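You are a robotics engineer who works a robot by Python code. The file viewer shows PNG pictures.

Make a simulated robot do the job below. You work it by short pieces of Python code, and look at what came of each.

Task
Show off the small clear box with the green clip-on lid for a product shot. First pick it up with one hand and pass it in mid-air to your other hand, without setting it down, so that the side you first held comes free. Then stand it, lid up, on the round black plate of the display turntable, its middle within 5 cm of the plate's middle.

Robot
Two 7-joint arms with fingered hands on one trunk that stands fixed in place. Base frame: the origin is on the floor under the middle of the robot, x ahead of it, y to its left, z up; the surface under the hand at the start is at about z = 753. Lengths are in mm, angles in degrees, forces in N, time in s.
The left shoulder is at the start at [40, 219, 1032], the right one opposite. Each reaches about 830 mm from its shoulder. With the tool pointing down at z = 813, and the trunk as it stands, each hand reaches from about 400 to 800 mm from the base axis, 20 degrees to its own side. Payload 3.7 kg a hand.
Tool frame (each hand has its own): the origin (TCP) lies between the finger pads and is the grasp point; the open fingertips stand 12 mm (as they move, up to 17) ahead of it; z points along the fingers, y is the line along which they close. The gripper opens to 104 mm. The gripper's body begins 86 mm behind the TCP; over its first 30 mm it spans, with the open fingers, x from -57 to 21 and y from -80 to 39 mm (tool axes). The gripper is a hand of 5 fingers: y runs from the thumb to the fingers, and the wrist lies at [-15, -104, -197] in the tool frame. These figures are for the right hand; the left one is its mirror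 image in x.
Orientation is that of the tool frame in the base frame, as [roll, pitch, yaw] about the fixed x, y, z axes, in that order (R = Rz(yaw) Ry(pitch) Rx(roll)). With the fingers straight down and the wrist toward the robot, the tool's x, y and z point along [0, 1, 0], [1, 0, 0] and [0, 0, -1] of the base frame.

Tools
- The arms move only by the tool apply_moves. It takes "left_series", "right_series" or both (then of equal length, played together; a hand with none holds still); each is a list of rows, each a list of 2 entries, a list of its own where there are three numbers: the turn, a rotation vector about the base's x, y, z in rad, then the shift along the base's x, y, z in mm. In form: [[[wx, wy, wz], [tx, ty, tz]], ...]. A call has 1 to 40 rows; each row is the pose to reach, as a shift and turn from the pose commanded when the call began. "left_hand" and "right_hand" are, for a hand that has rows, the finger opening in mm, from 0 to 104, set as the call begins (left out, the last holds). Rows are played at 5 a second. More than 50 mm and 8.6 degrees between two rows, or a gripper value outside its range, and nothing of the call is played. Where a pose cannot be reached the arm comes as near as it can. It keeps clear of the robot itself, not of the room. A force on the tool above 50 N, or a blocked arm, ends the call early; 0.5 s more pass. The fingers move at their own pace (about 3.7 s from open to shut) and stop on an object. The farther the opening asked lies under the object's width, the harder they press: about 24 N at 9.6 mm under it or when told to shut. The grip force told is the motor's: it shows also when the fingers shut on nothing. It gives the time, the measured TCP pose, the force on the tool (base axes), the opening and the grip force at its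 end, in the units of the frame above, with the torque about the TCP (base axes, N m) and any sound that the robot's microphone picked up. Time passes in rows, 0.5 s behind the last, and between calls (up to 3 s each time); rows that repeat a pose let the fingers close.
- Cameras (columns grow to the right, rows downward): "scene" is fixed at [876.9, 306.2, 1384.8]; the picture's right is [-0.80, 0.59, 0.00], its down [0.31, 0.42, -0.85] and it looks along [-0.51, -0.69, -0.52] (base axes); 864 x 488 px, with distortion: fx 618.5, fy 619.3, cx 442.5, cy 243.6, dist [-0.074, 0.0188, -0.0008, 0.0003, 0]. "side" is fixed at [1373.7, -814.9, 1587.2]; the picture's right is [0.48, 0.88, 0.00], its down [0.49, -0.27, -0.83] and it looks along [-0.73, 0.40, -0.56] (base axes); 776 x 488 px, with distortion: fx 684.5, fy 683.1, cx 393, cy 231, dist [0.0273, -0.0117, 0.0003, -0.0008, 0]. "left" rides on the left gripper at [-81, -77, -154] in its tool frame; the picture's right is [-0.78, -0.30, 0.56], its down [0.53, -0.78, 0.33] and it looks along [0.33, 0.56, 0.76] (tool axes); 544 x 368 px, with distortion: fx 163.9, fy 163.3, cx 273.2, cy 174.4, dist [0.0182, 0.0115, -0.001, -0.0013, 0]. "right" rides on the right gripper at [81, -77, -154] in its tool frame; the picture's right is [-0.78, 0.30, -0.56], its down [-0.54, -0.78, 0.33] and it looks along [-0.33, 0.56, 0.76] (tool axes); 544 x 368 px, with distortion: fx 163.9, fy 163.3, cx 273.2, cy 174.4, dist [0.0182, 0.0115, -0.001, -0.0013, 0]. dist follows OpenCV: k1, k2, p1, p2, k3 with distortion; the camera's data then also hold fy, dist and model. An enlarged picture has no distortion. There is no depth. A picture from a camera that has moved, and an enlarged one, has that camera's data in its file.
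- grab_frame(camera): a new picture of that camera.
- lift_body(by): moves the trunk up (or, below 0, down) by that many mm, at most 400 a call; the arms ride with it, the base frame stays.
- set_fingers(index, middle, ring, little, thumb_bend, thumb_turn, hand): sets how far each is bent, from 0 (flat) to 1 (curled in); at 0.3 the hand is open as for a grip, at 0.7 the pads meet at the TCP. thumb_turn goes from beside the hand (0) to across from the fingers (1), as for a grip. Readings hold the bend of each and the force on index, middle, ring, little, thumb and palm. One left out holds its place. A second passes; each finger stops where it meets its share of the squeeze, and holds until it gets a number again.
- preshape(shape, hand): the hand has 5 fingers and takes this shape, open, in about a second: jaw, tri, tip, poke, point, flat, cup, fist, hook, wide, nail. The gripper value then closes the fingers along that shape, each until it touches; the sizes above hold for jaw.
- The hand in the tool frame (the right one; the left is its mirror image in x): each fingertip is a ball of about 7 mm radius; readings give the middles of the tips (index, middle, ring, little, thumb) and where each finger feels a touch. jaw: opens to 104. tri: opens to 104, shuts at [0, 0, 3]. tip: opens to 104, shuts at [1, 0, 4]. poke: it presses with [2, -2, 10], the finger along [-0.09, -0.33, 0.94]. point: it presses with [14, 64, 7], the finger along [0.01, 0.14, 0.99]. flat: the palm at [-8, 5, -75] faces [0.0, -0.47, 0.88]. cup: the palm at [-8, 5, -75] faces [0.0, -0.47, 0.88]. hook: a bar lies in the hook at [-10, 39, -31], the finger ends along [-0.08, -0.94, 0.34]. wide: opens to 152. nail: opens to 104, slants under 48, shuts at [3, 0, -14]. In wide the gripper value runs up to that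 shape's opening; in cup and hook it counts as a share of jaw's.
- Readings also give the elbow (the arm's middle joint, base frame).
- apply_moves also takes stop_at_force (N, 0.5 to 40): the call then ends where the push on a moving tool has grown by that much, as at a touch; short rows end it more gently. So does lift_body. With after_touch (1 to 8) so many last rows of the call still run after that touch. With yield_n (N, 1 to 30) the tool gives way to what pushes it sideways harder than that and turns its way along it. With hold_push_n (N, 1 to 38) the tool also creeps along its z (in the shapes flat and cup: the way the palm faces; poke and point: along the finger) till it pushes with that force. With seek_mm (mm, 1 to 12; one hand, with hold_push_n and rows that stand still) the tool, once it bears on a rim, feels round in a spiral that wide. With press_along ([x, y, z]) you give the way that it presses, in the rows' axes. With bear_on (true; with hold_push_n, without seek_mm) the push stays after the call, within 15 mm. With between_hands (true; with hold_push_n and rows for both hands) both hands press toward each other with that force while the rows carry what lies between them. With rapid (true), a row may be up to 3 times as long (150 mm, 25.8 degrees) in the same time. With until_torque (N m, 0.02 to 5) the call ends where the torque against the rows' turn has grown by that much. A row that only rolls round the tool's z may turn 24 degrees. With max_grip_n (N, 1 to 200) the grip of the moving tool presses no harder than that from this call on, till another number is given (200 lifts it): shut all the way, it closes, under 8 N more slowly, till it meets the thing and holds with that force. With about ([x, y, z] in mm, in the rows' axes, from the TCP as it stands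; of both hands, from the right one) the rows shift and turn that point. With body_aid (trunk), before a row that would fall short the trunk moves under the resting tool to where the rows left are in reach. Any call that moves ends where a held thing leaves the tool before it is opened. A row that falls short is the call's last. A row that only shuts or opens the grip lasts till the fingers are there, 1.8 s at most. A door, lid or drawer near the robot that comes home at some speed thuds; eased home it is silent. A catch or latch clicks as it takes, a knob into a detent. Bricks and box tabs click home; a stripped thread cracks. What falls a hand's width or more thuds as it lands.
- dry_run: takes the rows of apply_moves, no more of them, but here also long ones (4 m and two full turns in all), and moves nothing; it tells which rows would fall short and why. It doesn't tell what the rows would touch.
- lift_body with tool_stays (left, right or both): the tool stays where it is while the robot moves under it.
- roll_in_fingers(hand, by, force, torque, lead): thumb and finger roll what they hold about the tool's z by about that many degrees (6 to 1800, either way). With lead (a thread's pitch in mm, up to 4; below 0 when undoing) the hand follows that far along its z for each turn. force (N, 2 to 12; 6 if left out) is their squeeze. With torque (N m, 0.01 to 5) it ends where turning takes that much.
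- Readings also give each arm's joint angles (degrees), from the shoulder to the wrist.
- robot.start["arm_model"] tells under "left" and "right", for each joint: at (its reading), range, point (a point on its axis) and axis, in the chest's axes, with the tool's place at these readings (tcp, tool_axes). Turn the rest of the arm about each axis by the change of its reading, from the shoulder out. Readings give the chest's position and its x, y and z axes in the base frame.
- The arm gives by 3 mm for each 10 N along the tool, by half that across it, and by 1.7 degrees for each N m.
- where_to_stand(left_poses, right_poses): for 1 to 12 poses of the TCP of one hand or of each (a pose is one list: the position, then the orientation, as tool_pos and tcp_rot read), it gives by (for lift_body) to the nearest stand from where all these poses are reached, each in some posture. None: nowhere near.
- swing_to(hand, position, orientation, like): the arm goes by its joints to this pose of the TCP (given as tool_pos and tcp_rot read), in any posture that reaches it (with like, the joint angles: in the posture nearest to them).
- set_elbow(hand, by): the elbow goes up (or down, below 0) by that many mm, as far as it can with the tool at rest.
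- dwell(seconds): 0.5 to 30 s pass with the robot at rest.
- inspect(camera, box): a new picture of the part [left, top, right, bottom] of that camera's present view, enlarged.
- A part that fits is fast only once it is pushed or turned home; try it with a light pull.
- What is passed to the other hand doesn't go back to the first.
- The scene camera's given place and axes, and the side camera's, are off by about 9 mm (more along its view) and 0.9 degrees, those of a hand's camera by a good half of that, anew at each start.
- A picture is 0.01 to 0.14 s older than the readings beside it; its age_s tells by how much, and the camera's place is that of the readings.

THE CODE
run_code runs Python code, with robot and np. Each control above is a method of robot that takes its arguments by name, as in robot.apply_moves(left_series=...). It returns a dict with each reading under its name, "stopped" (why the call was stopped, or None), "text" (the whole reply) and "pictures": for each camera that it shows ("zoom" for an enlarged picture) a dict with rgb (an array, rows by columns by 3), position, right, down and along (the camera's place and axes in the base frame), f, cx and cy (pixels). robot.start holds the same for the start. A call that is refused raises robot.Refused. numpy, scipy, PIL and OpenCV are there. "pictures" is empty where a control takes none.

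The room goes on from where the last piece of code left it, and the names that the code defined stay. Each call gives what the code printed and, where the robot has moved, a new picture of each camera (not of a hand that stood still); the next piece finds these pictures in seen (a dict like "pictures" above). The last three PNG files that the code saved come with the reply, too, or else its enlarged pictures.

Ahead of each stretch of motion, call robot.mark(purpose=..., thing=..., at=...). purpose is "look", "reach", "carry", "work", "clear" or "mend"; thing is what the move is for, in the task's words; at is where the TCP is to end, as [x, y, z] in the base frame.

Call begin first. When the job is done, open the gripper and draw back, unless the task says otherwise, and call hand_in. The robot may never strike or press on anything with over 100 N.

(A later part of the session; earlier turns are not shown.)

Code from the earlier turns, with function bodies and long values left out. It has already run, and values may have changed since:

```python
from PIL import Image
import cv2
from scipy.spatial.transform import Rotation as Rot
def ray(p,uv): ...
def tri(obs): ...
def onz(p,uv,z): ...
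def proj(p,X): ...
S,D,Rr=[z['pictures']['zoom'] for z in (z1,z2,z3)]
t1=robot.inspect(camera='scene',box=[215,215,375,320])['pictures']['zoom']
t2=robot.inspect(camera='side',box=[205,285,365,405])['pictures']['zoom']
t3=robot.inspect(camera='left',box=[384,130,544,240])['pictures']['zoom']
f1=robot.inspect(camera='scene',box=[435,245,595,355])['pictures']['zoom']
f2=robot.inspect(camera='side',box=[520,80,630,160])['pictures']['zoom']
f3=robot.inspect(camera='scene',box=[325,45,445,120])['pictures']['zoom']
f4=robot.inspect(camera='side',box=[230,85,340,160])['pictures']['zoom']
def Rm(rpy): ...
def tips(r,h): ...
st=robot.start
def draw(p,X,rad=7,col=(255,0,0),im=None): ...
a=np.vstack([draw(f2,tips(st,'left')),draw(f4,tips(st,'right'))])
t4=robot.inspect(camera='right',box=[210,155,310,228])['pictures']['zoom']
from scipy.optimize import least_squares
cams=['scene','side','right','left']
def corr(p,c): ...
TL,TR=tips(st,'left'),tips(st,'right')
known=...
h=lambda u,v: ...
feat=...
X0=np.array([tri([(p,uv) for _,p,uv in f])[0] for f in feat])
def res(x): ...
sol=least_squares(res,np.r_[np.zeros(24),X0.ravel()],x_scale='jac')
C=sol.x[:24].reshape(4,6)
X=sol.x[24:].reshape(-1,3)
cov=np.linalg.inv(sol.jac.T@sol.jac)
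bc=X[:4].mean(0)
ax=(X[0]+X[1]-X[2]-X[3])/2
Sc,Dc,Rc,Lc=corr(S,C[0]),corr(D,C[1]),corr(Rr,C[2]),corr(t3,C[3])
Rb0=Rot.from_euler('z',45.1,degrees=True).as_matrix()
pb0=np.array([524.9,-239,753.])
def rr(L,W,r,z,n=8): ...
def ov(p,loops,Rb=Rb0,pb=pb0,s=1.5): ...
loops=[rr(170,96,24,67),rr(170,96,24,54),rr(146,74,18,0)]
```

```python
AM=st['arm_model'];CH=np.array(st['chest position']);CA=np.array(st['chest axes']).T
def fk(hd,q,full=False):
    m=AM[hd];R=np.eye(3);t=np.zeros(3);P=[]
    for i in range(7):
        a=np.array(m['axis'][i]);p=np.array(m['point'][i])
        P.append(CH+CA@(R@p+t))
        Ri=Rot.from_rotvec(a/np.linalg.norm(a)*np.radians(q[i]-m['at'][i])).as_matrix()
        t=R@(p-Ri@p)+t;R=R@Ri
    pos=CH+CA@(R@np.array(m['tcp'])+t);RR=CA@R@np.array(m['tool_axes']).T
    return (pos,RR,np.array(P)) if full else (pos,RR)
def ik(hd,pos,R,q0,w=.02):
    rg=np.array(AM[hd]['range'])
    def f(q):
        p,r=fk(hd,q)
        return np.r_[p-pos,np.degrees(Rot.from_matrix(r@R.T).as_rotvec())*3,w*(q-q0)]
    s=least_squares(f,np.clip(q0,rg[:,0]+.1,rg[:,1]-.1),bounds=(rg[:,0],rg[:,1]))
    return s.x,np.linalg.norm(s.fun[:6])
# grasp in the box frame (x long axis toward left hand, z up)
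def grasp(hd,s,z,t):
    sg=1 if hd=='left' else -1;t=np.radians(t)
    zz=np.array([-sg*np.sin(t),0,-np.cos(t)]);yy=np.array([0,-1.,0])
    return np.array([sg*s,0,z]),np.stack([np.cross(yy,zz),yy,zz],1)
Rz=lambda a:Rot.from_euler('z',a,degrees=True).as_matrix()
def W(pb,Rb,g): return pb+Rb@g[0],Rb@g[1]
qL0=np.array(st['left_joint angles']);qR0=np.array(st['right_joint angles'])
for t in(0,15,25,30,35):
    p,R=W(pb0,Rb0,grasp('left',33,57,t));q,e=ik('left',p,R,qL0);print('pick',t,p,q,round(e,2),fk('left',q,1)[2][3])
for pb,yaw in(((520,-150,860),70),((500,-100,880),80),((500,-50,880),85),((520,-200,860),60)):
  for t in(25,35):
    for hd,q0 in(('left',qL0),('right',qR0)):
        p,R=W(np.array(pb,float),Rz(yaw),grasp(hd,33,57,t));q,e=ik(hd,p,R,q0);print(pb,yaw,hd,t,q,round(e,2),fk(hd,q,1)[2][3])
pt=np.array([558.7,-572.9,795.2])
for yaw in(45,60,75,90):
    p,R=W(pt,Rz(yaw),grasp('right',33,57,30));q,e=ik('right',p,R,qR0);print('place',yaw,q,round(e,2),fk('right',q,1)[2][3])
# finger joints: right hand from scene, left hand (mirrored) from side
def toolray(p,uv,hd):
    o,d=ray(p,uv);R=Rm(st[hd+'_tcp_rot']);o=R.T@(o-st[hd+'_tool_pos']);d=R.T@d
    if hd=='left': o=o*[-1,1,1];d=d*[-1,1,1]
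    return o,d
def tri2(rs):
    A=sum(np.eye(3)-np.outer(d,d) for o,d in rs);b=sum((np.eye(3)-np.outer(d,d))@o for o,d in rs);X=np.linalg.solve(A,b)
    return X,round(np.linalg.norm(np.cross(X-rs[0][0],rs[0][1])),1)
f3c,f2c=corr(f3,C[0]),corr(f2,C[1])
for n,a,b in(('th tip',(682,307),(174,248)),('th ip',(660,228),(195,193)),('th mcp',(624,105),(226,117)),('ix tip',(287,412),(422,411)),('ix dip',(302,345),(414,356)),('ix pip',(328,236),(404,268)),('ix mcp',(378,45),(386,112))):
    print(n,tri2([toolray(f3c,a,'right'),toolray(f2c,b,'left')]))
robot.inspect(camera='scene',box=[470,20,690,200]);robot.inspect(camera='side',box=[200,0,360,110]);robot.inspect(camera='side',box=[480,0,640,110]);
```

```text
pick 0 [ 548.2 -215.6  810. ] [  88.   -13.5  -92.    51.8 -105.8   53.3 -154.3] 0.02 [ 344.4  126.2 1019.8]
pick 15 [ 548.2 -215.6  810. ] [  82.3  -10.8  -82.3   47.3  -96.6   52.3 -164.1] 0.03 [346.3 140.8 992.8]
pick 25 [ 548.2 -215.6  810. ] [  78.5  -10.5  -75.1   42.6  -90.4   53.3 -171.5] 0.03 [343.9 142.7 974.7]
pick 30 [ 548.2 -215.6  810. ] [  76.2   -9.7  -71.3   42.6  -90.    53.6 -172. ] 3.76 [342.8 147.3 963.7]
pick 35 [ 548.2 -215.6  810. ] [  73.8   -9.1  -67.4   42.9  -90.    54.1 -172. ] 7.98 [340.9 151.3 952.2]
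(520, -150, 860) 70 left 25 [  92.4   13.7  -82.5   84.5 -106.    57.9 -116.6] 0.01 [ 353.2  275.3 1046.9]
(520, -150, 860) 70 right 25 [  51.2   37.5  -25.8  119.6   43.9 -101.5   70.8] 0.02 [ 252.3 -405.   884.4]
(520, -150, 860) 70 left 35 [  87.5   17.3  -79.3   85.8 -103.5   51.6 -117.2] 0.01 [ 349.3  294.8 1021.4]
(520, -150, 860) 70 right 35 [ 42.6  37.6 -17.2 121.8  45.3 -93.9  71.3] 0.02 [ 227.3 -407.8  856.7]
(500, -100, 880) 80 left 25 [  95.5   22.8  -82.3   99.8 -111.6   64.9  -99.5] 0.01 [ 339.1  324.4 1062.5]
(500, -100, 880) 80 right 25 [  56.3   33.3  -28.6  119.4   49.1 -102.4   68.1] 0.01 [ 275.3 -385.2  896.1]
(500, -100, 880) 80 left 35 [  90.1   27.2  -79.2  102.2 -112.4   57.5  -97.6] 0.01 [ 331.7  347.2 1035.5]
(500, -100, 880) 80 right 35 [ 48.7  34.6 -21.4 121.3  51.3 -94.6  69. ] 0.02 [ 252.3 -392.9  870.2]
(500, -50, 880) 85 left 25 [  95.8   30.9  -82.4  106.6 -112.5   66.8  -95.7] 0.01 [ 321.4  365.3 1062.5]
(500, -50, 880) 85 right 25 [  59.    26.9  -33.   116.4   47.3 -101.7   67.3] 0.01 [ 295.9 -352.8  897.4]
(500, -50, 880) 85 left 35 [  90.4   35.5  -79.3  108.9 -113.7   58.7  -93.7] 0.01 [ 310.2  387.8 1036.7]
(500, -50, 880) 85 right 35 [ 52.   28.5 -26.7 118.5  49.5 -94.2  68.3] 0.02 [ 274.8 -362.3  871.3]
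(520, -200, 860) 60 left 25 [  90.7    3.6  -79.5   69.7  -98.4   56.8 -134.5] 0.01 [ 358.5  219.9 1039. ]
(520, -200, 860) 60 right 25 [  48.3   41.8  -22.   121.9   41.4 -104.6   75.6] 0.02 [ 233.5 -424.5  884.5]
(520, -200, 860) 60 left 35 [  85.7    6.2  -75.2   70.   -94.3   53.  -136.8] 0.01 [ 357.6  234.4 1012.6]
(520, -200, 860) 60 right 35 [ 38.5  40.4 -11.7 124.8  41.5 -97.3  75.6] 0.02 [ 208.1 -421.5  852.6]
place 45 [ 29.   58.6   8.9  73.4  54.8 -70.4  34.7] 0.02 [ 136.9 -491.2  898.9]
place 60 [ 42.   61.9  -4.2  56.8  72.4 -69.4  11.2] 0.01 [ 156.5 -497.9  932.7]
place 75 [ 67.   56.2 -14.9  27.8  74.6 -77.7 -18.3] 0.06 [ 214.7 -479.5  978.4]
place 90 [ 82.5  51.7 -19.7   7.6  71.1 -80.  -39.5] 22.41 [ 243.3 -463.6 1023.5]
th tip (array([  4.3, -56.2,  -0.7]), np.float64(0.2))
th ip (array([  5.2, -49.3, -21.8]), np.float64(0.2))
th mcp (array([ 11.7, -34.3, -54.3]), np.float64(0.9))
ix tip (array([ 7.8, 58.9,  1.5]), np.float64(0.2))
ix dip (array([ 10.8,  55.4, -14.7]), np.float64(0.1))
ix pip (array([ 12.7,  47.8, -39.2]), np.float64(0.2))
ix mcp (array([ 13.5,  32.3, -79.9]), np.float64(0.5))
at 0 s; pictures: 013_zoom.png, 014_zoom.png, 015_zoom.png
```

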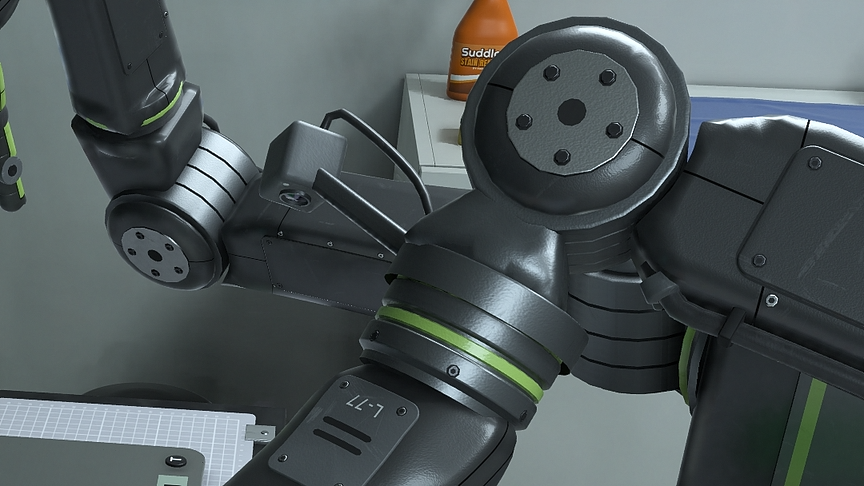

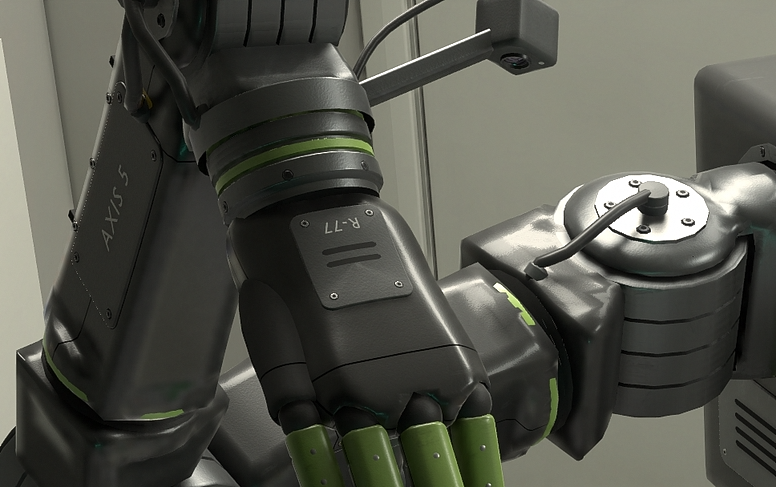

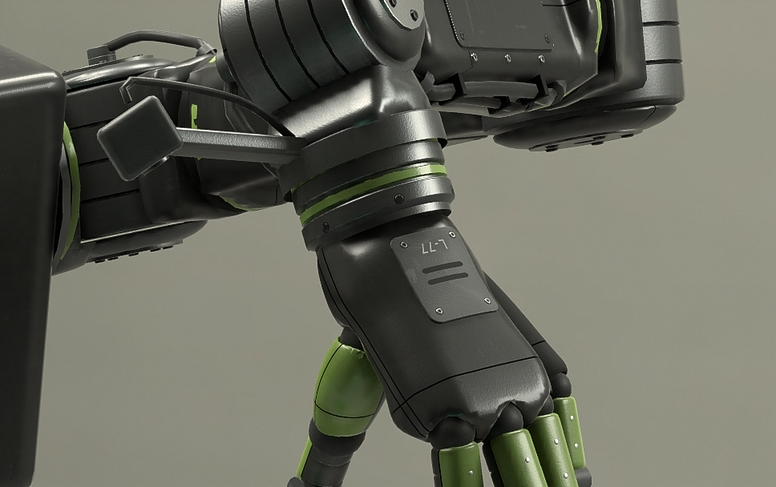

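```python
for n,a,b in(('m tip',(240,409),(469,405)),('m dip',(212,336),(493,359)),('m pip',(207,211),(505,265))):
    print(n,tri2([toolray(f3c,a,'right'),toolray(f2c,b,'left')]))
def grasp(hd,s,z,t,lam=0):
    sg=1 if hd=='left' else -1;t=np.radians(t)
    zz=np.array([-sg*np.sin(t),0,-np.cos(t)]);yy=np.array([0,-1.,0])
    return np.array([sg*s,0,z]),Rot.from_euler('x',-lam,degrees=True).as_matrix()@np.stack([np.cross(yy,zz),yy,zz],1)
def ik_e(hd,pos,R,q0,ez):
    rg=np.array(AM[hd]['range'])+[-30,30]
    def f(q):
        p,r,P=fk(hd,q,1)
        return np.r_[p-pos,np.degrees(Rot.from_matrix(r@R.T).as_rotvec())*3,.1*(P[3][2]-ez),.001*(q-q0)]
    s=least_squares(f,q0,bounds=(rg[:,0],rg[:,1]));return s.x,np.linalg.norm(s.fun[:6])
for t in (22,28):
  for lam in(-4,0,4):
    for ez in(920,980,1040,1090):
        p,R=W(pb0,Rb0,grasp('left',26,58,t,lam));print(t,lam,ez,ik_e('left',p,R,np.array([80,-10,-80,45,-95,53,-165.]),ez)[0])
cmd={h:(np.array(st[h+'_tool_pos']),Rm(st[h+'_tcp_rot'])) for h in('left','right')}
def row(hd,p,R):
    p0,R0=cmd[hd];return [[float(v) for v in Rot.from_matrix(R@R0.T).as_rotvec()],[float(v) for v in p-p0]]
for t in(22,25,28,31):
    p,R=W(pb0,Rb0,grasp('left',26,58,t))
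    print(t,robot.dry_run(left_series=[row('left',p-70*R[:,2],R),row('left',p,R)])['text'])
```

```text
m tip (array([-8.1, 61.7,  3.5]), np.float64(1.0))
m dip (array([ -6.2,  68.9, -15.3]), np.float64(0.4))
m pip (array([ -4.3,  68.8, -44.7]), np.float64(0.4))
22 -4 920 [  64.8  -29.5  -13.1   37.9 -154.8   76.5 -184. ]
22 -4 980 [  79.   -15.1  -70.8   37.5  -97.2   59.4 -170.9]
22 -4 1040 [  93.   -15.2 -109.8   37.5  -51.7   45.3 -175.9]
22 -4 1090 [ 105.9  -27.2 -159.7   37.5   21.7   40.5 -202. ]
22 0 920 [  64.7  -20.   -36.9   45.1 -133.1   69.8 -176. ]
22 0 980 [  79.6  -10.6  -77.6   45.1  -93.    52.7 -167.8]
22 0 1040 [  92.8  -11.3 -108.3   45.1  -56.6   39.2 -172.9]
22 0 1090 [ 104.4  -18.9 -140.    45.1   -4.3   31.7 -194.7]
22 4 920 [  66.3  -13.   -51.4   51.2 -120.7   61.7 -170.8]
22 4 980 [  80.    -7.1  -81.9   51.2  -91.6   46.4 -165.4]
22 4 1040 [  92.8   -8.3 -108.3   51.1  -59.9   33.2 -170.7]
22 4 1090 [ 103.8  -14.9 -134.2   51.1  -12.1   25.  -193.5]
28 -4 920 [  65.8  -28.1  -12.    34.9 -148.8   75.3 -184.4]
28 -4 980 [  79.1  -14.7  -72.2   34.2  -88.1   58.  -174.5]
28 -4 1040 [  93.4  -15.8 -117.1   34.2  -33.8   44.8 -183.8]
28 -4 1090 [ 102.3  -24.2 -154.8   34.7   19.9   42.9 -202. ]
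28 0 920 [  64.6  -20.   -33.4   42.  -129.1   69.3 -178.5]
28 0 980 [  79.8  -10.2  -79.4   42.   -82.6   50.9 -172.5]
28 0 1040 [  93.1  -11.7 -113.6   42.   -39.2   38.4 -182.4]
28 0 1090 [ 102.4  -18.6 -142.5   42.2    7.6   34.9 -202. ]
28 4 920 [  66.3  -12.6  -50.4   48.  -113.7   60.3 -174. ]
28 4 980 [  80.2   -6.8  -83.7   48.   -80.1   44.4 -171.5]
28 4 1040 [  93.    -8.6 -112.9   48.   -40.9   32.3 -182.6]
28 4 1090 [ 101.4  -14.  -134.4   48.1   -1.2   28.3 -202. ]
22 every row is in reach
left fingertips at the last pose, as now bent (base frame): [[577.0, -266.0, 812.0], [589.0, -256.0, 804.0], [602.0, -245.0, 802.0], [615.0, -228.0, 814.0], [499.0, -179.0, 810.0]]
25 every row is in reach
left fingertips at the last pose, as now bent (base frame): [[577.0, -266.0, 812.0], [589.0, -256.0, 804.0], [601.0, -245.0, 800.0], [615.0, -228.0, 811.0], [499.0, -180.0, 810.0]]
28 left hand would fall short: row 1 (row 1: joint 7 at its end (1 is at the shoulder); short by 5.0 mm and 1.0 degrees; another posture of the arm reaches the last pose; with body_aid the robot looks for a place from which the rows are in reach)
left fingertips at the last pose, as now bent (base frame): [[577.0, -266.0, 812.0], [588.0, -257.0, 803.0], [601.0, -245.0, 799.0], [614.0, -228.0, 809.0], [499.0, -180.0, 810.0]]
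31 left hand would fall short: row 1, 2 (row 1: joint 7 at its end (1 is at the shoulder); short by 9.0 mm and 2.0 degrees; another posture of the arm reaches the last pose; with body_aid the robot looks for a place from which the rows are in reach)
left fingertips at the last pose, as now bent (base frame): [[577.0, -266.0, 813.0], [588.0, -257.0, 803.0], [600.0, -246.0, 798.0], [614.0, -228.0, 806.0], [498.0, -180.0, 810.0]]
at 0 s; pictures: scene, side
```

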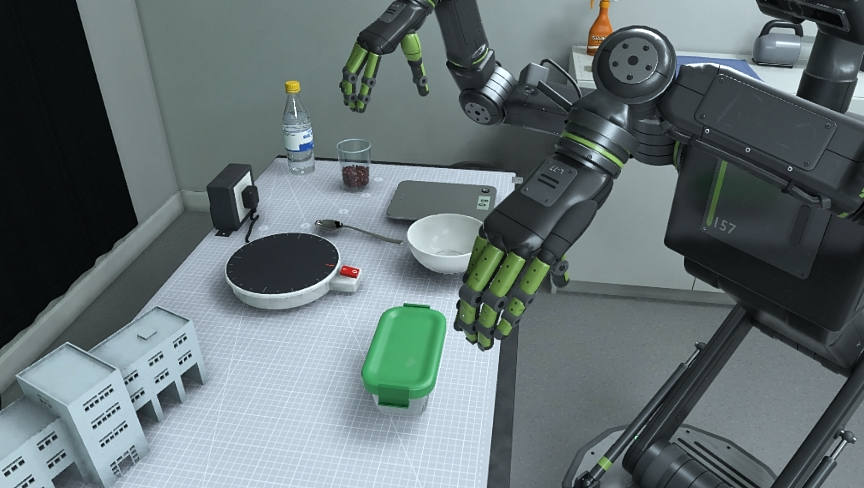

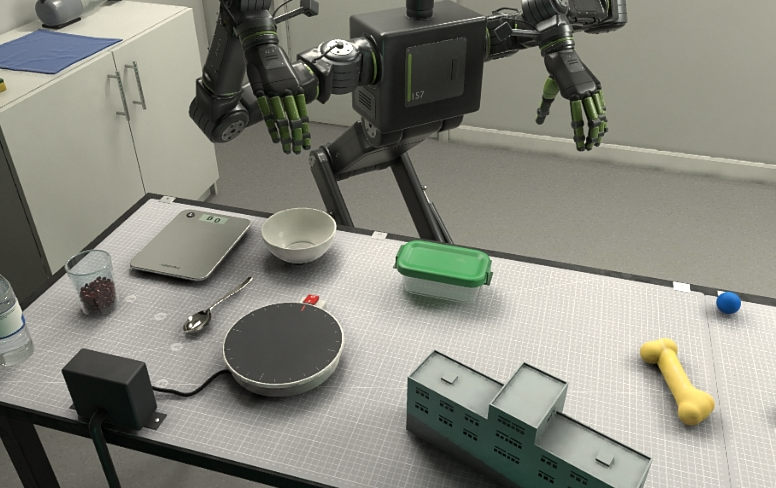

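```python
def test(gl,gr,ph,yaw,verbose=False):
    ph=np.array(ph,float)
    pl,Rl=W(pb0,Rb0,gl);hl,HL=W(ph,Rz(yaw),gl);hr,HR=W(ph,Rz(yaw),gr)
    pp,RP=W(pt,Rz(60),gr);up=np.array([0,0,1.])
    L=[(pl+60*up,Rl),(pl,Rl),(pl+40*up,Rl),(hl,HL),(hl,HL),(hl-80*HL[:,2],HL),(hl-120*HL[:,2],HL),(hl-120*HL[:,2],HL)]
    Rr_=[cmd['right']]*3+[(hr-80*HR[:,2],HR),(hr,HR),(hr,HR),(pp+50*up,RP),(pp,RP)]
    t=robot.dry_run(left_series=[row('left',*a) for a in L],right_series=[row('right',*a) for a in Rr_])['text']
    return '\n'.join(l for l in t.split('\n') if 'fingertips' not in l)
for sl,tl,sr,tr in((26,24,23,35),(28,24,26,35),(30,24,28,32),(26,24,23,30),(24,24,20,25),(30,24,26,38)):
    print(sl,tl,sr,tr,test(grasp('left',sl,58,tl,2),grasp('right',sr,59,tr,0),(540,-190,860),68))
```

```text
26 24 23 35 every row is in reach
28 24 26 35 every row is in reach
30 24 28 32 every row is in reach
26 24 23 30 every row is in reach
24 24 20 25 every row is in reach
30 24 26 38 every row is in reach
at 0 s; pictures: scene, side
```

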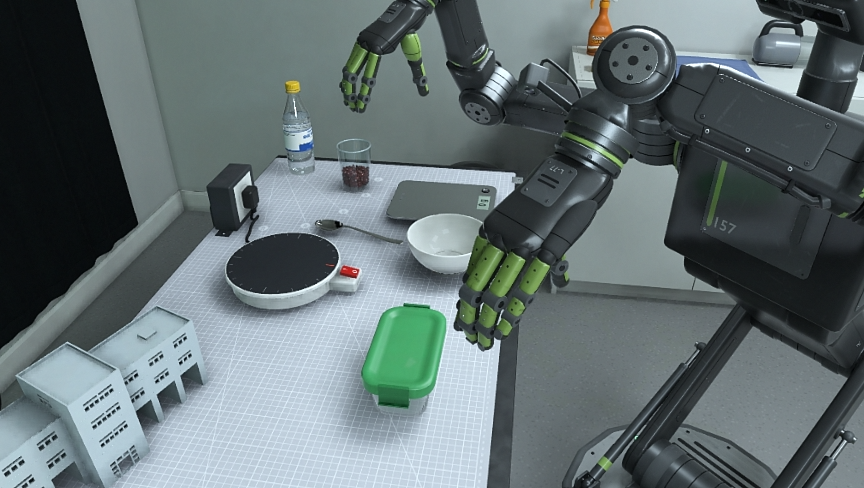

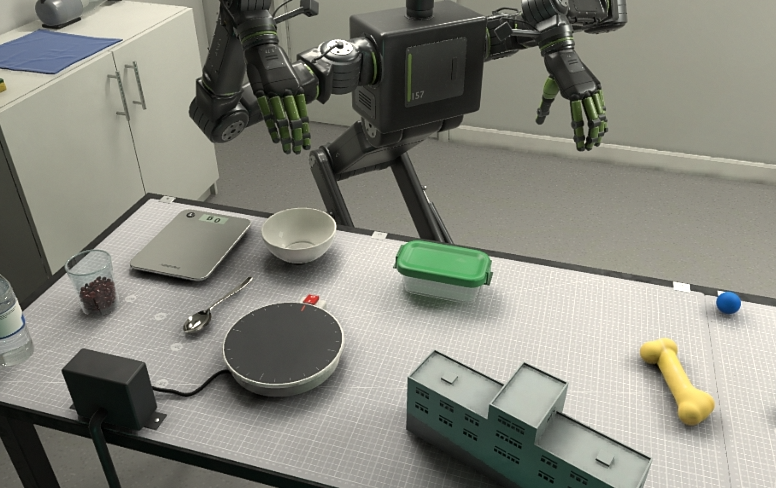

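```python
for sl,tl,sr,tr in((24,24,20,20),(24,20,20,15),(26,0,23,0),(14,24,12,35),(5,24,5,35)):
    print(sl,tl,sr,tr,test(grasp('left',sl,58,tl,2),grasp('right',sr,59,tr,0),(540,-190,860),68))
g1=robot.inspect(camera='scene',box=[470,20,690,200])['pictures']['zoom'];g2=robot.inspect(camera='side',box=[200,0,360,110])['pictures']['zoom'];g3=robot.inspect(camera='side',box=[480,0,640,110])['pictures']['zoom']
print(tri2([toolray(corr(g1,C[0]),(302,165),'left'),toolray(corr(g2,C[1]),(517,33),'right'),toolray(corr(g3,C[1]),(139,138),'left')]))
cp=np.array(st['pictures']['left']['position']);print('size',84*((cp-g3['position'])@g3['along'])/g3['f'])
Image.fromarray(g3['rgb'][60:220,60:320]).save('a.png')
sc=corr(st['pictures']['scene'],C[0]);sd=corr(st['pictures']['side'],C[1])
print('bowl',tri([(sc,(449,235)),(sd,(299,228))]),'switch',tri([(sc,(350,271)),(sd,(311,299))]),'psu',tri([(sc,(229,176)),(sd,(104,367))]),'bldg',tri([(sc,(192,320)),(sd,(435,351))]),tri([(sc,(158,307)),(sd,(408,377))]))
```

```text
24 24 20 20 every row is in reach
24 20 20 15 every row is in reach
26 0 23 0 every row is in reach
14 24 12 35 every row is in reach
5 24 5 35 every row is in reach
(array([  85.4,  -85.4, -171.7]), np.float64(0.2))
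size 32.19599165568152
bowl (array([ 298.6, -435.7,  821.8]), [0.47948103932107033, 0.47948103932115566]) switch (array([ 473.8, -487.5,  787. ]), [0.3726282790631861, 0.37262827906326484]) psu (array([ 545.8, -840.9,  852.8]), [0.14812808392265134, 0.14812808392246735]) bldg (array([ 759.6, -406.4,  865. ]), [1.3482230762330578, 1.3482230762328504]) (array([ 787.1, -467.3,  863.7]), [0.5883997417936723, 0.5883997417936099])
at 0 s; pictures: scene, side, a.png
```

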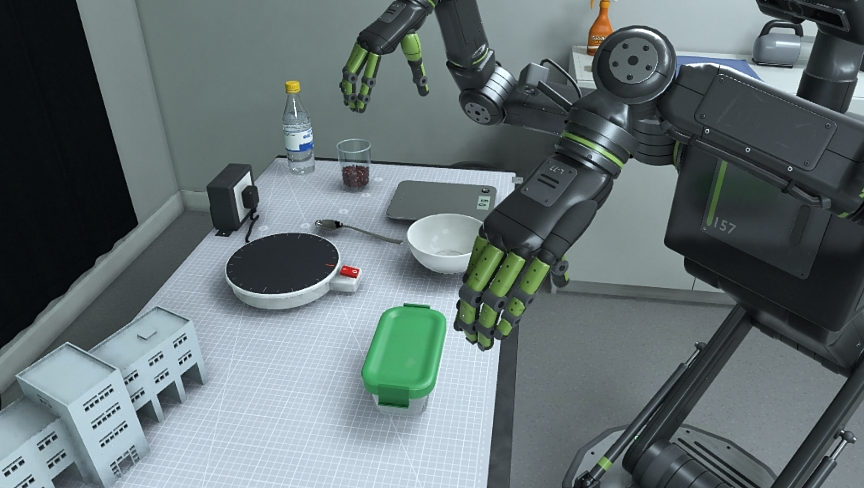

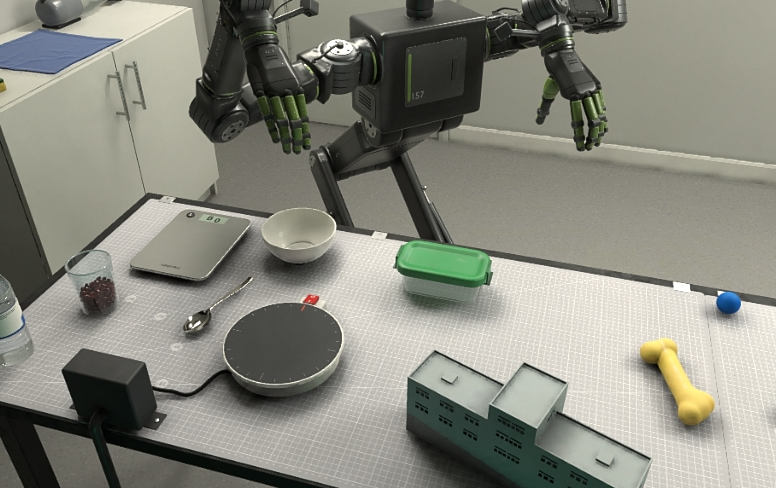

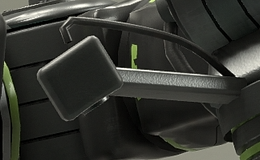

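```python
up=np.array([0,0,1.])
def bez(P,n=400):
    from math import comb
    P=np.array(P,float);k=len(P)-1;u=np.linspace(0,1,n)[:,None]
    return sum(comb(k,i)*u**i*(1-u)**(k-i)*P[i] for i in range(k+1))
def ss(u): u=np.clip(u,0,1);return u*u*(3-2*u)
def path(ctrl,R0,R1,n,ra=0,rb=1):
    B=bez(ctrl);s=np.r_[0,np.cumsum(np.linalg.norm(np.diff(B,axis=0),axis=1))];s/=max(s[-1],1e-9)
    w=Rot.from_matrix(R1@R0.T).as_rotvec();out=[]
    for i in range(1,n+1):
        u=i/n;p=np.array([np.interp(ss(u),s,B[:,k]) for k in range(3)])
        out.append((p,Rot.from_rotvec(w*ss((u-ra)/(rb-ra))).as_matrix()@R0))
    return out
def steps(hd,P):
    Q=[cmd[hd]]+P
    return max(np.linalg.norm(a[0]-b[0]) for a,b in zip(Q,Q[1:])),max(np.degrees(Rot.from_matrix(a[1]@b[1].T).magnitude()) for a,b in zip(Q,Q[1:]))
def ser(left=None,right=None):
    return {h+'_series':[row(h,*a) for a in P] for h,P in(('left',left),('right',right)) if P}
def go(left=None,right=None,**kw):
    r=robot.apply_moves(**ser(left,right),**kw)
    for h,P in(('left',left),('right',right)):
        if P: cmd[h]=P[-1] if not r['stopped'] else (np.array(r[h+'_tool_pos']),Rm(r[h+'_tcp_rot']))
    print(r['text']);return r
gL=grasp('left',27,57,24,2);pL,RL=W(pb0,Rb0,gL)
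p0,R0=cmd['left']
P=path([p0,p0+[0,-90,-25],pL+[8,8,130],pL],R0,RL,15,0,.8)
d=robot.dry_run(**ser(left=P))['text'];print(steps('left',P),d,pL,Rot.from_matrix(RL).as_euler('xyz',degrees=True))
if d.startswith('every row'):
    robot.mark(purpose='reach',thing='small clear box with the green clip-on lid',at=[float(v) for v in pL])
    r=robot.preshape(shape='wide',hand='left');print(r['left_fingertips'],r['left_gripper_width'],r['left_bend'])
    r=go(left=P,left_hand=126)
```

```text
(np.float64(32.96166689007173), np.float64(6.324717399660857)) every row is in reach
left fingertips at the last pose, as now bent (base frame): [[578.0, -266.0, 813.0], [590.0, -256.0, 805.0], [602.0, -244.0, 802.0], [615.0, -227.0, 813.0], [499.0, -179.0, 807.0]] [ 544.  -219.9  810. ] [177.8  24.   44.2]
[[-5.6, 81.8, -12.9], [10.4, 81.8, -11.8], [27.0, 79.1, -13.0], [44.8, 72.0, -32.7], [0.1, -83.3, -13.7]] 149.6 [0.15, 0.17, 0.16, 0.05, 0.0, 1.0]
time: 5.0
left_tool_pos: [542.0, -219.5, 811.9]
left_tcp_rot: [177.9, 24.1, 44.3]
left_ft_force: [0.5, 0.3, 0.0]
left_wrist_torque: [0.02, 0.01, -0.02]
left_gripper_width: 125.4
left_grip_force: 0.0
left_shape: wide
left_bend: [0.24, 0.24, 0.23, 0.15, 0.0, 1.0]
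left_finger forces: [0.0, 0.0, 0.1, 0.0, 0.1, 0.0]
left_fingertips: [[-5.8, 70.0, -4.1], [11.6, 69.9, -3.0], [28.8, 70.1, -6.2], [43.5, 67.7, -27.0], [-0.3, -70.6, -3.7]]
left_joint angles: [81.8, -7.0, -84.7, 49.6, -84.7, 46.7, -166.9]
left_elbow: [348.0, 160.8, 988.3]
right_tool_pos: [385.6, -469.8, 1079.2]
right_tcp_rot: [-179.9, -0.1, 90.0]
right_ft_force: [0.2, 0.3, -0.3]
right_wrist_torque: [0.0, -0.03, 0.02]
right_gripper_width: 103.8
right_grip_force: 0.1
right_shape: jaw
right_bend: [0.3, 0.3, 0.3, 0.3, 0.3, 0.97]
right_finger forces: [0.1, 0.0, 0.0, 0.1, 0.0, 0.1]
right_fingertips: [[6.1, 58.0, 3.3], [-11.3, 58.5, 4.6], [-27.9, 58.9, -0.3], [-43.3, 56.5, -18.8], [0.0, -59.2, 0.9]]
right_joint angles: [74.1, 72.5, -14.2, 97.3, 78.1, -115.2, 12.3]
right_elbow: [144.8, -520.6, 1023.8]
left joints allow a turn about the tool's z of: [0.0, -60.0]
trunk travel left (down, up): [-269.0, 203.0]
chest position: [1.5, -2.4, 1030.3]
chest axes: [[1.0, 0.0, -0.0016], [0.0, 1.0, 0.0027], [0.0016, -0.0027, 1.0]]
at 5 s; pictures: scene, left, side
```

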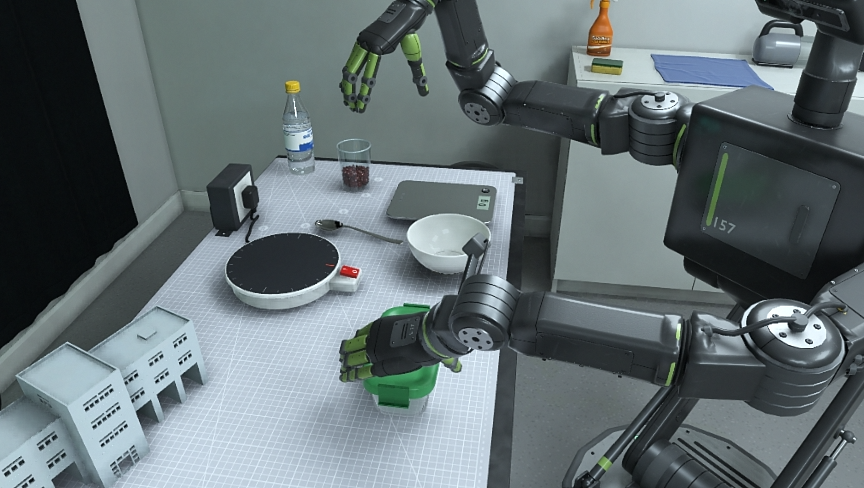

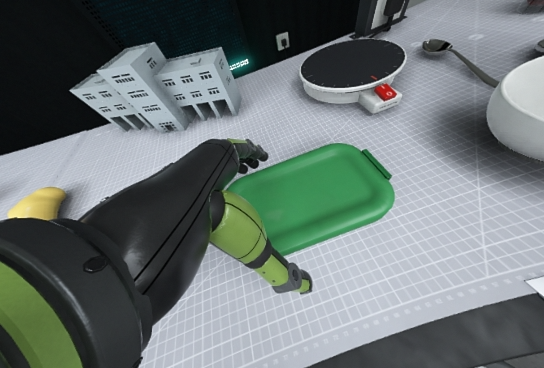

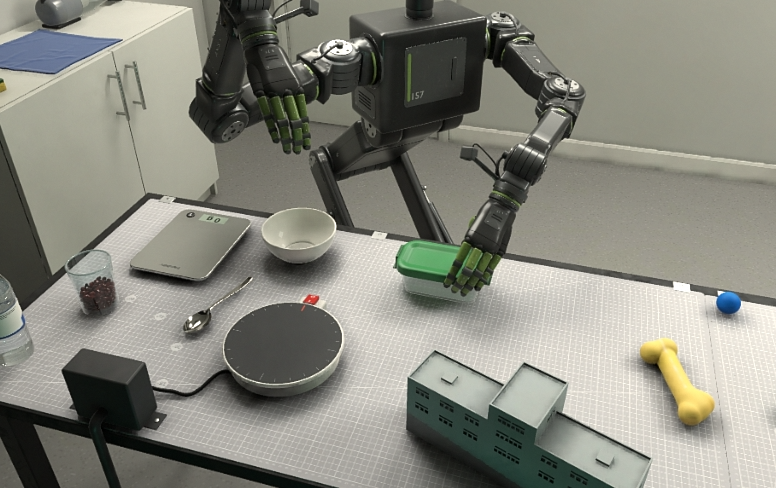

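```python
loops=[rr(168,98,29,68),rr(168,98,29,53),rr(138,68,18,0)]
def look(boxes,Rb,pb,hands=('left',),overlay=True):
    out={}
    for (cam,box),fn in zip(boxes,'abc'):
        z=robot.inspect(camera=cam,box=box);p=z['pictures']['zoom']
        if cam in('scene','side'): p=corr(p,C[cams.index(cam)])
        else:
            Q=Rm(r[cam+'_tcp_rot'])@Rm(st[cam+'_tcp_rot']).T;c=C[cams.index(cam)];p=corr(p,np.r_[Q@c[:3],Q@c[3:]])
        out[cam]=p;q=dict(p)
        if overlay:
            for h in hands: q['rgb']=draw(q,tips(r,h))
            Image.fromarray(ov(q,loops,Rb,pb,s=1.5)).save(fn+'.png')
        else: Image.fromarray(p['rgb']).save(fn+'.png')
    return out
print((tips(r,'left')-pb0)@Rb0)
o=look([('scene',[325,295,485,425]),('side',[385,215,525,315]),('left',[190,120,420,300])],Rb0,pb0)
print(robot.grab_frame(camera='left').keys())
```

```text
[[ 22.3 -68.1  67.3]
 [ 37.8 -68.3  59.2]
 [ 54.8 -68.6  55.1]
 [ 76.7 -65.7  68. ]
 [ 27.   72.3  60. ]]
dict_keys(['stopped', 'text', 'taken', 'pictures'])
at 5 s; pictures: a.png, b.png, c.png
```

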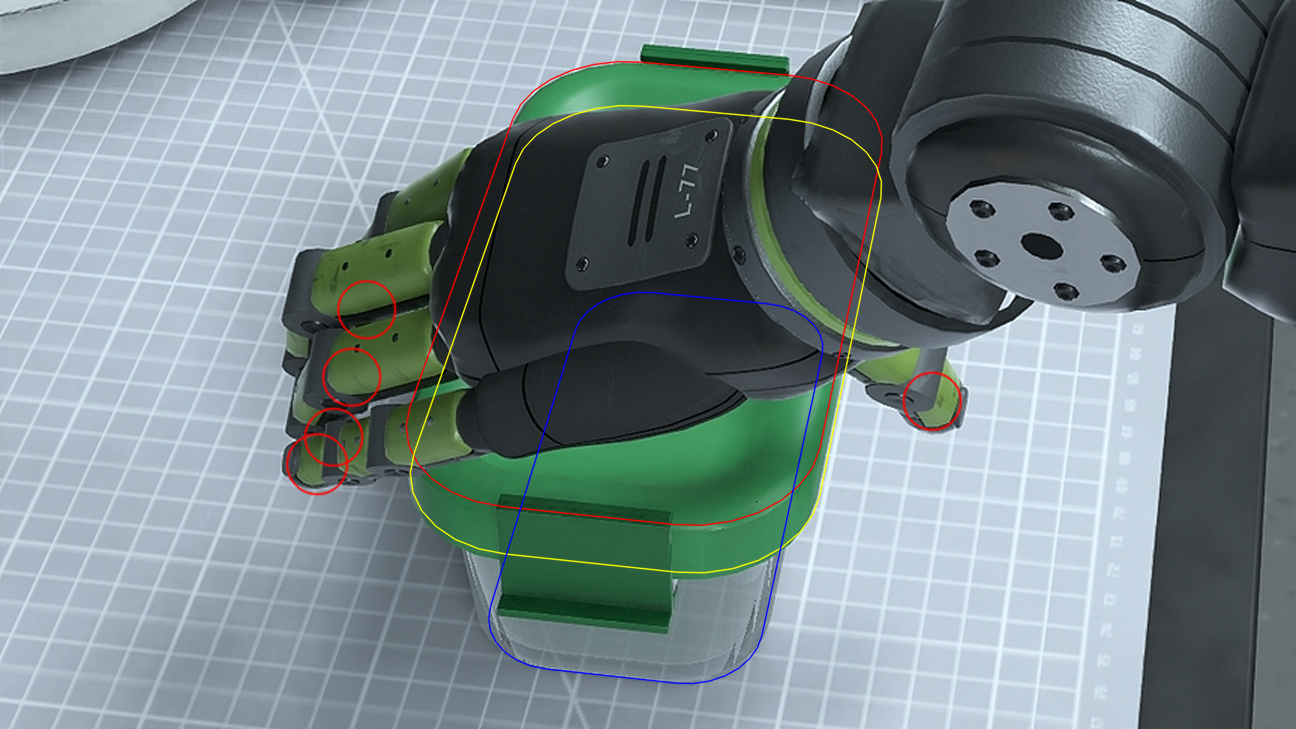

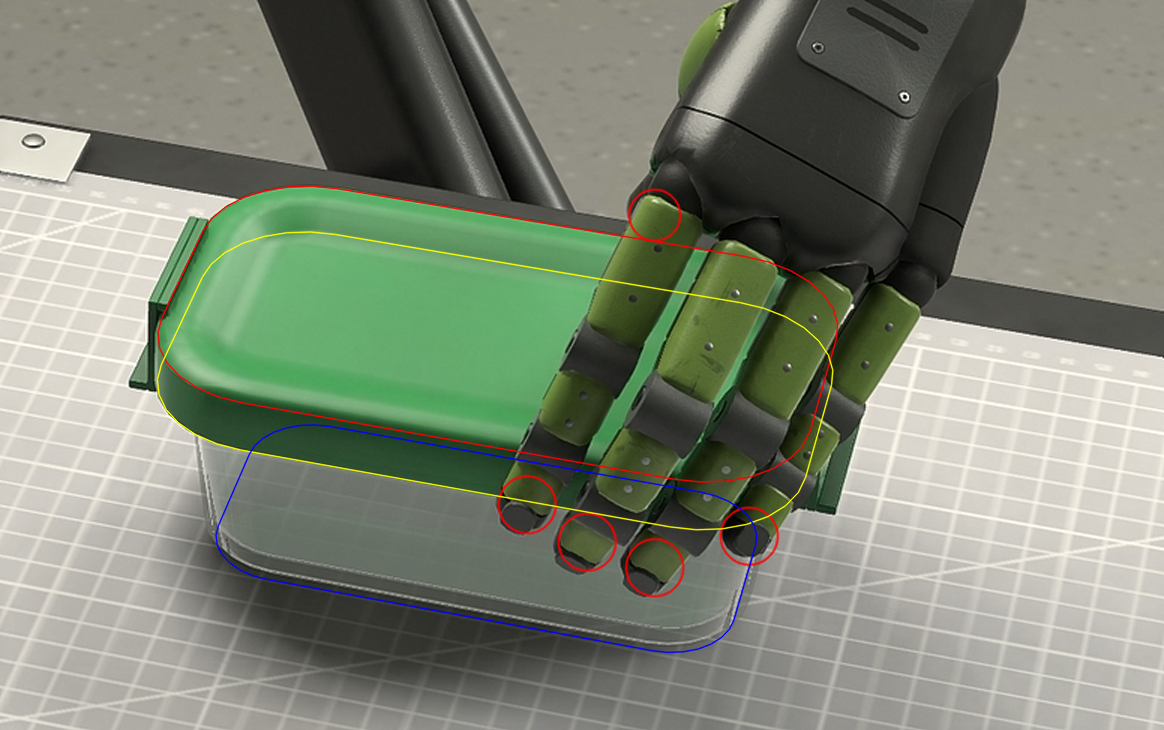

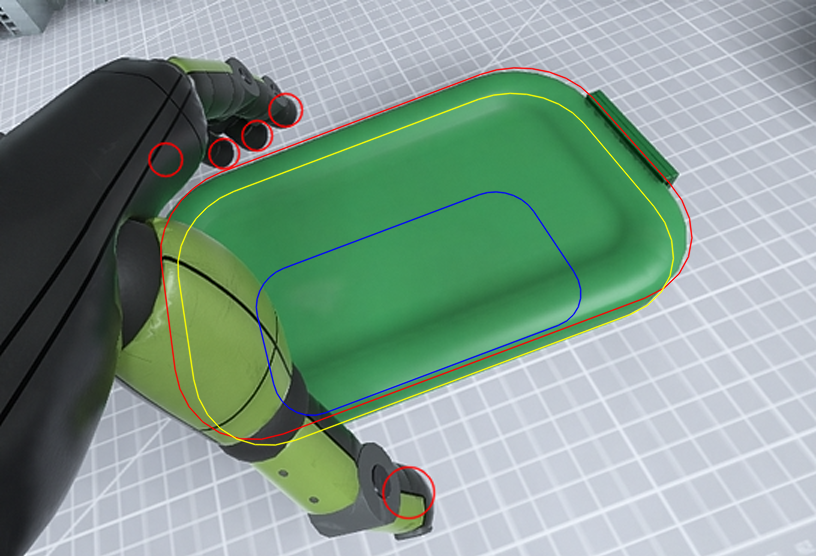

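```python
r=go(left=[cmd['left']],left_hand=80,max_grip_n=20)
print((tips(r,'left')-pb0)@Rb0)
o=look([('scene',[325,295,485,425]),('side',[385,215,525,315]),('left',[190,120,420,300])],Rb0,pb0)
```

```text
time: 6.5
left_tool_pos: [542.1, -219.5, 812.3]
left_tcp_rot: [178.0, 24.1, 44.4]
left_ft_force: [-0.4, 1.6, 1.5]
left_mean force: [0.15, 0.27, 0.27]
left_wrist_torque: [0.08, 0.05, -0.08]
left_gripper_width: 95.5
left_grip_force: 19.8
left_shape: wide
left_bend: [0.37, 0.36, 0.37, 0.43, 0.35, 0.97]
left_finger forces: [14.0, 7.3, 2.4, 0.1, 24.4, 0.1]
left_fingertips: [[-5.8, 51.6, 4.0], [11.2, 50.7, 3.1], [27.7, 50.6, 0.1], [43.5, 44.4, -12.6], [-0.4, -57.9, 1.8]]
left_touch: [[-5.7, 47.3, 0.3], [10.9, 45.6, 2.8], [27.2, 46.4, -3.1], -, [-1.6, -51.0, -10.6]]
left_joint angles: [81.9, -7.1, -84.6, 49.5, -84.6, 46.8, -167.1]
left_elbow: [349.5, 158.2, 988.7]
right_tool_pos: [385.5, -469.9, 1079.2]
right_tcp_rot: [-179.9, -0.1, 90.0]
right_ft_force: [0.6, -0.3, 0.3]
right_mean force: [0.07, 0.13, 0.03]
right_wrist_torque: [0.0, -0.01, 0.0]
right_gripper_width: 103.8
right_grip_force: 0.0
right_shape: jaw
right_bend: [0.3, 0.3, 0.3, 0.3, 0.3, 0.97]
right_finger forces: [0.1, 0.0, 0.0, 0.0, 0.0, 0.0]
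right_fingertips: [[6.1, 58.0, 3.3], [-11.3, 58.5, 4.6], [-27.9, 58.9, -0.3], [-43.3, 56.5, -18.8], [0.0, -59.2, 0.9]]
right_joint angles: [74.1, 72.5, -14.2, 97.3, 78.1, -115.2, 12.3]
right_elbow: [144.8, -520.6, 1023.8]
left joints allow a turn about the tool's z of: [0.0, -60.0]
trunk travel left (down, up): [-269.0, 203.0]
chest position: [1.4, -2.4, 1030.4]
chest axes: [[1.0, 0.0, -0.0015], [0.0, 1.0, 0.0027], [0.0015, -0.0027, 1.0]]
[[ 19.1 -50.   59.7]
 [ 35.  -49.3  53.5]
 [ 51.3 -49.3  49.5]
 [ 70.9 -42.9  54.4]
 [ 24.7  59.4  56. ]]
at 6 s; pictures: scene, left, side, a.png, b.png, c.png
```

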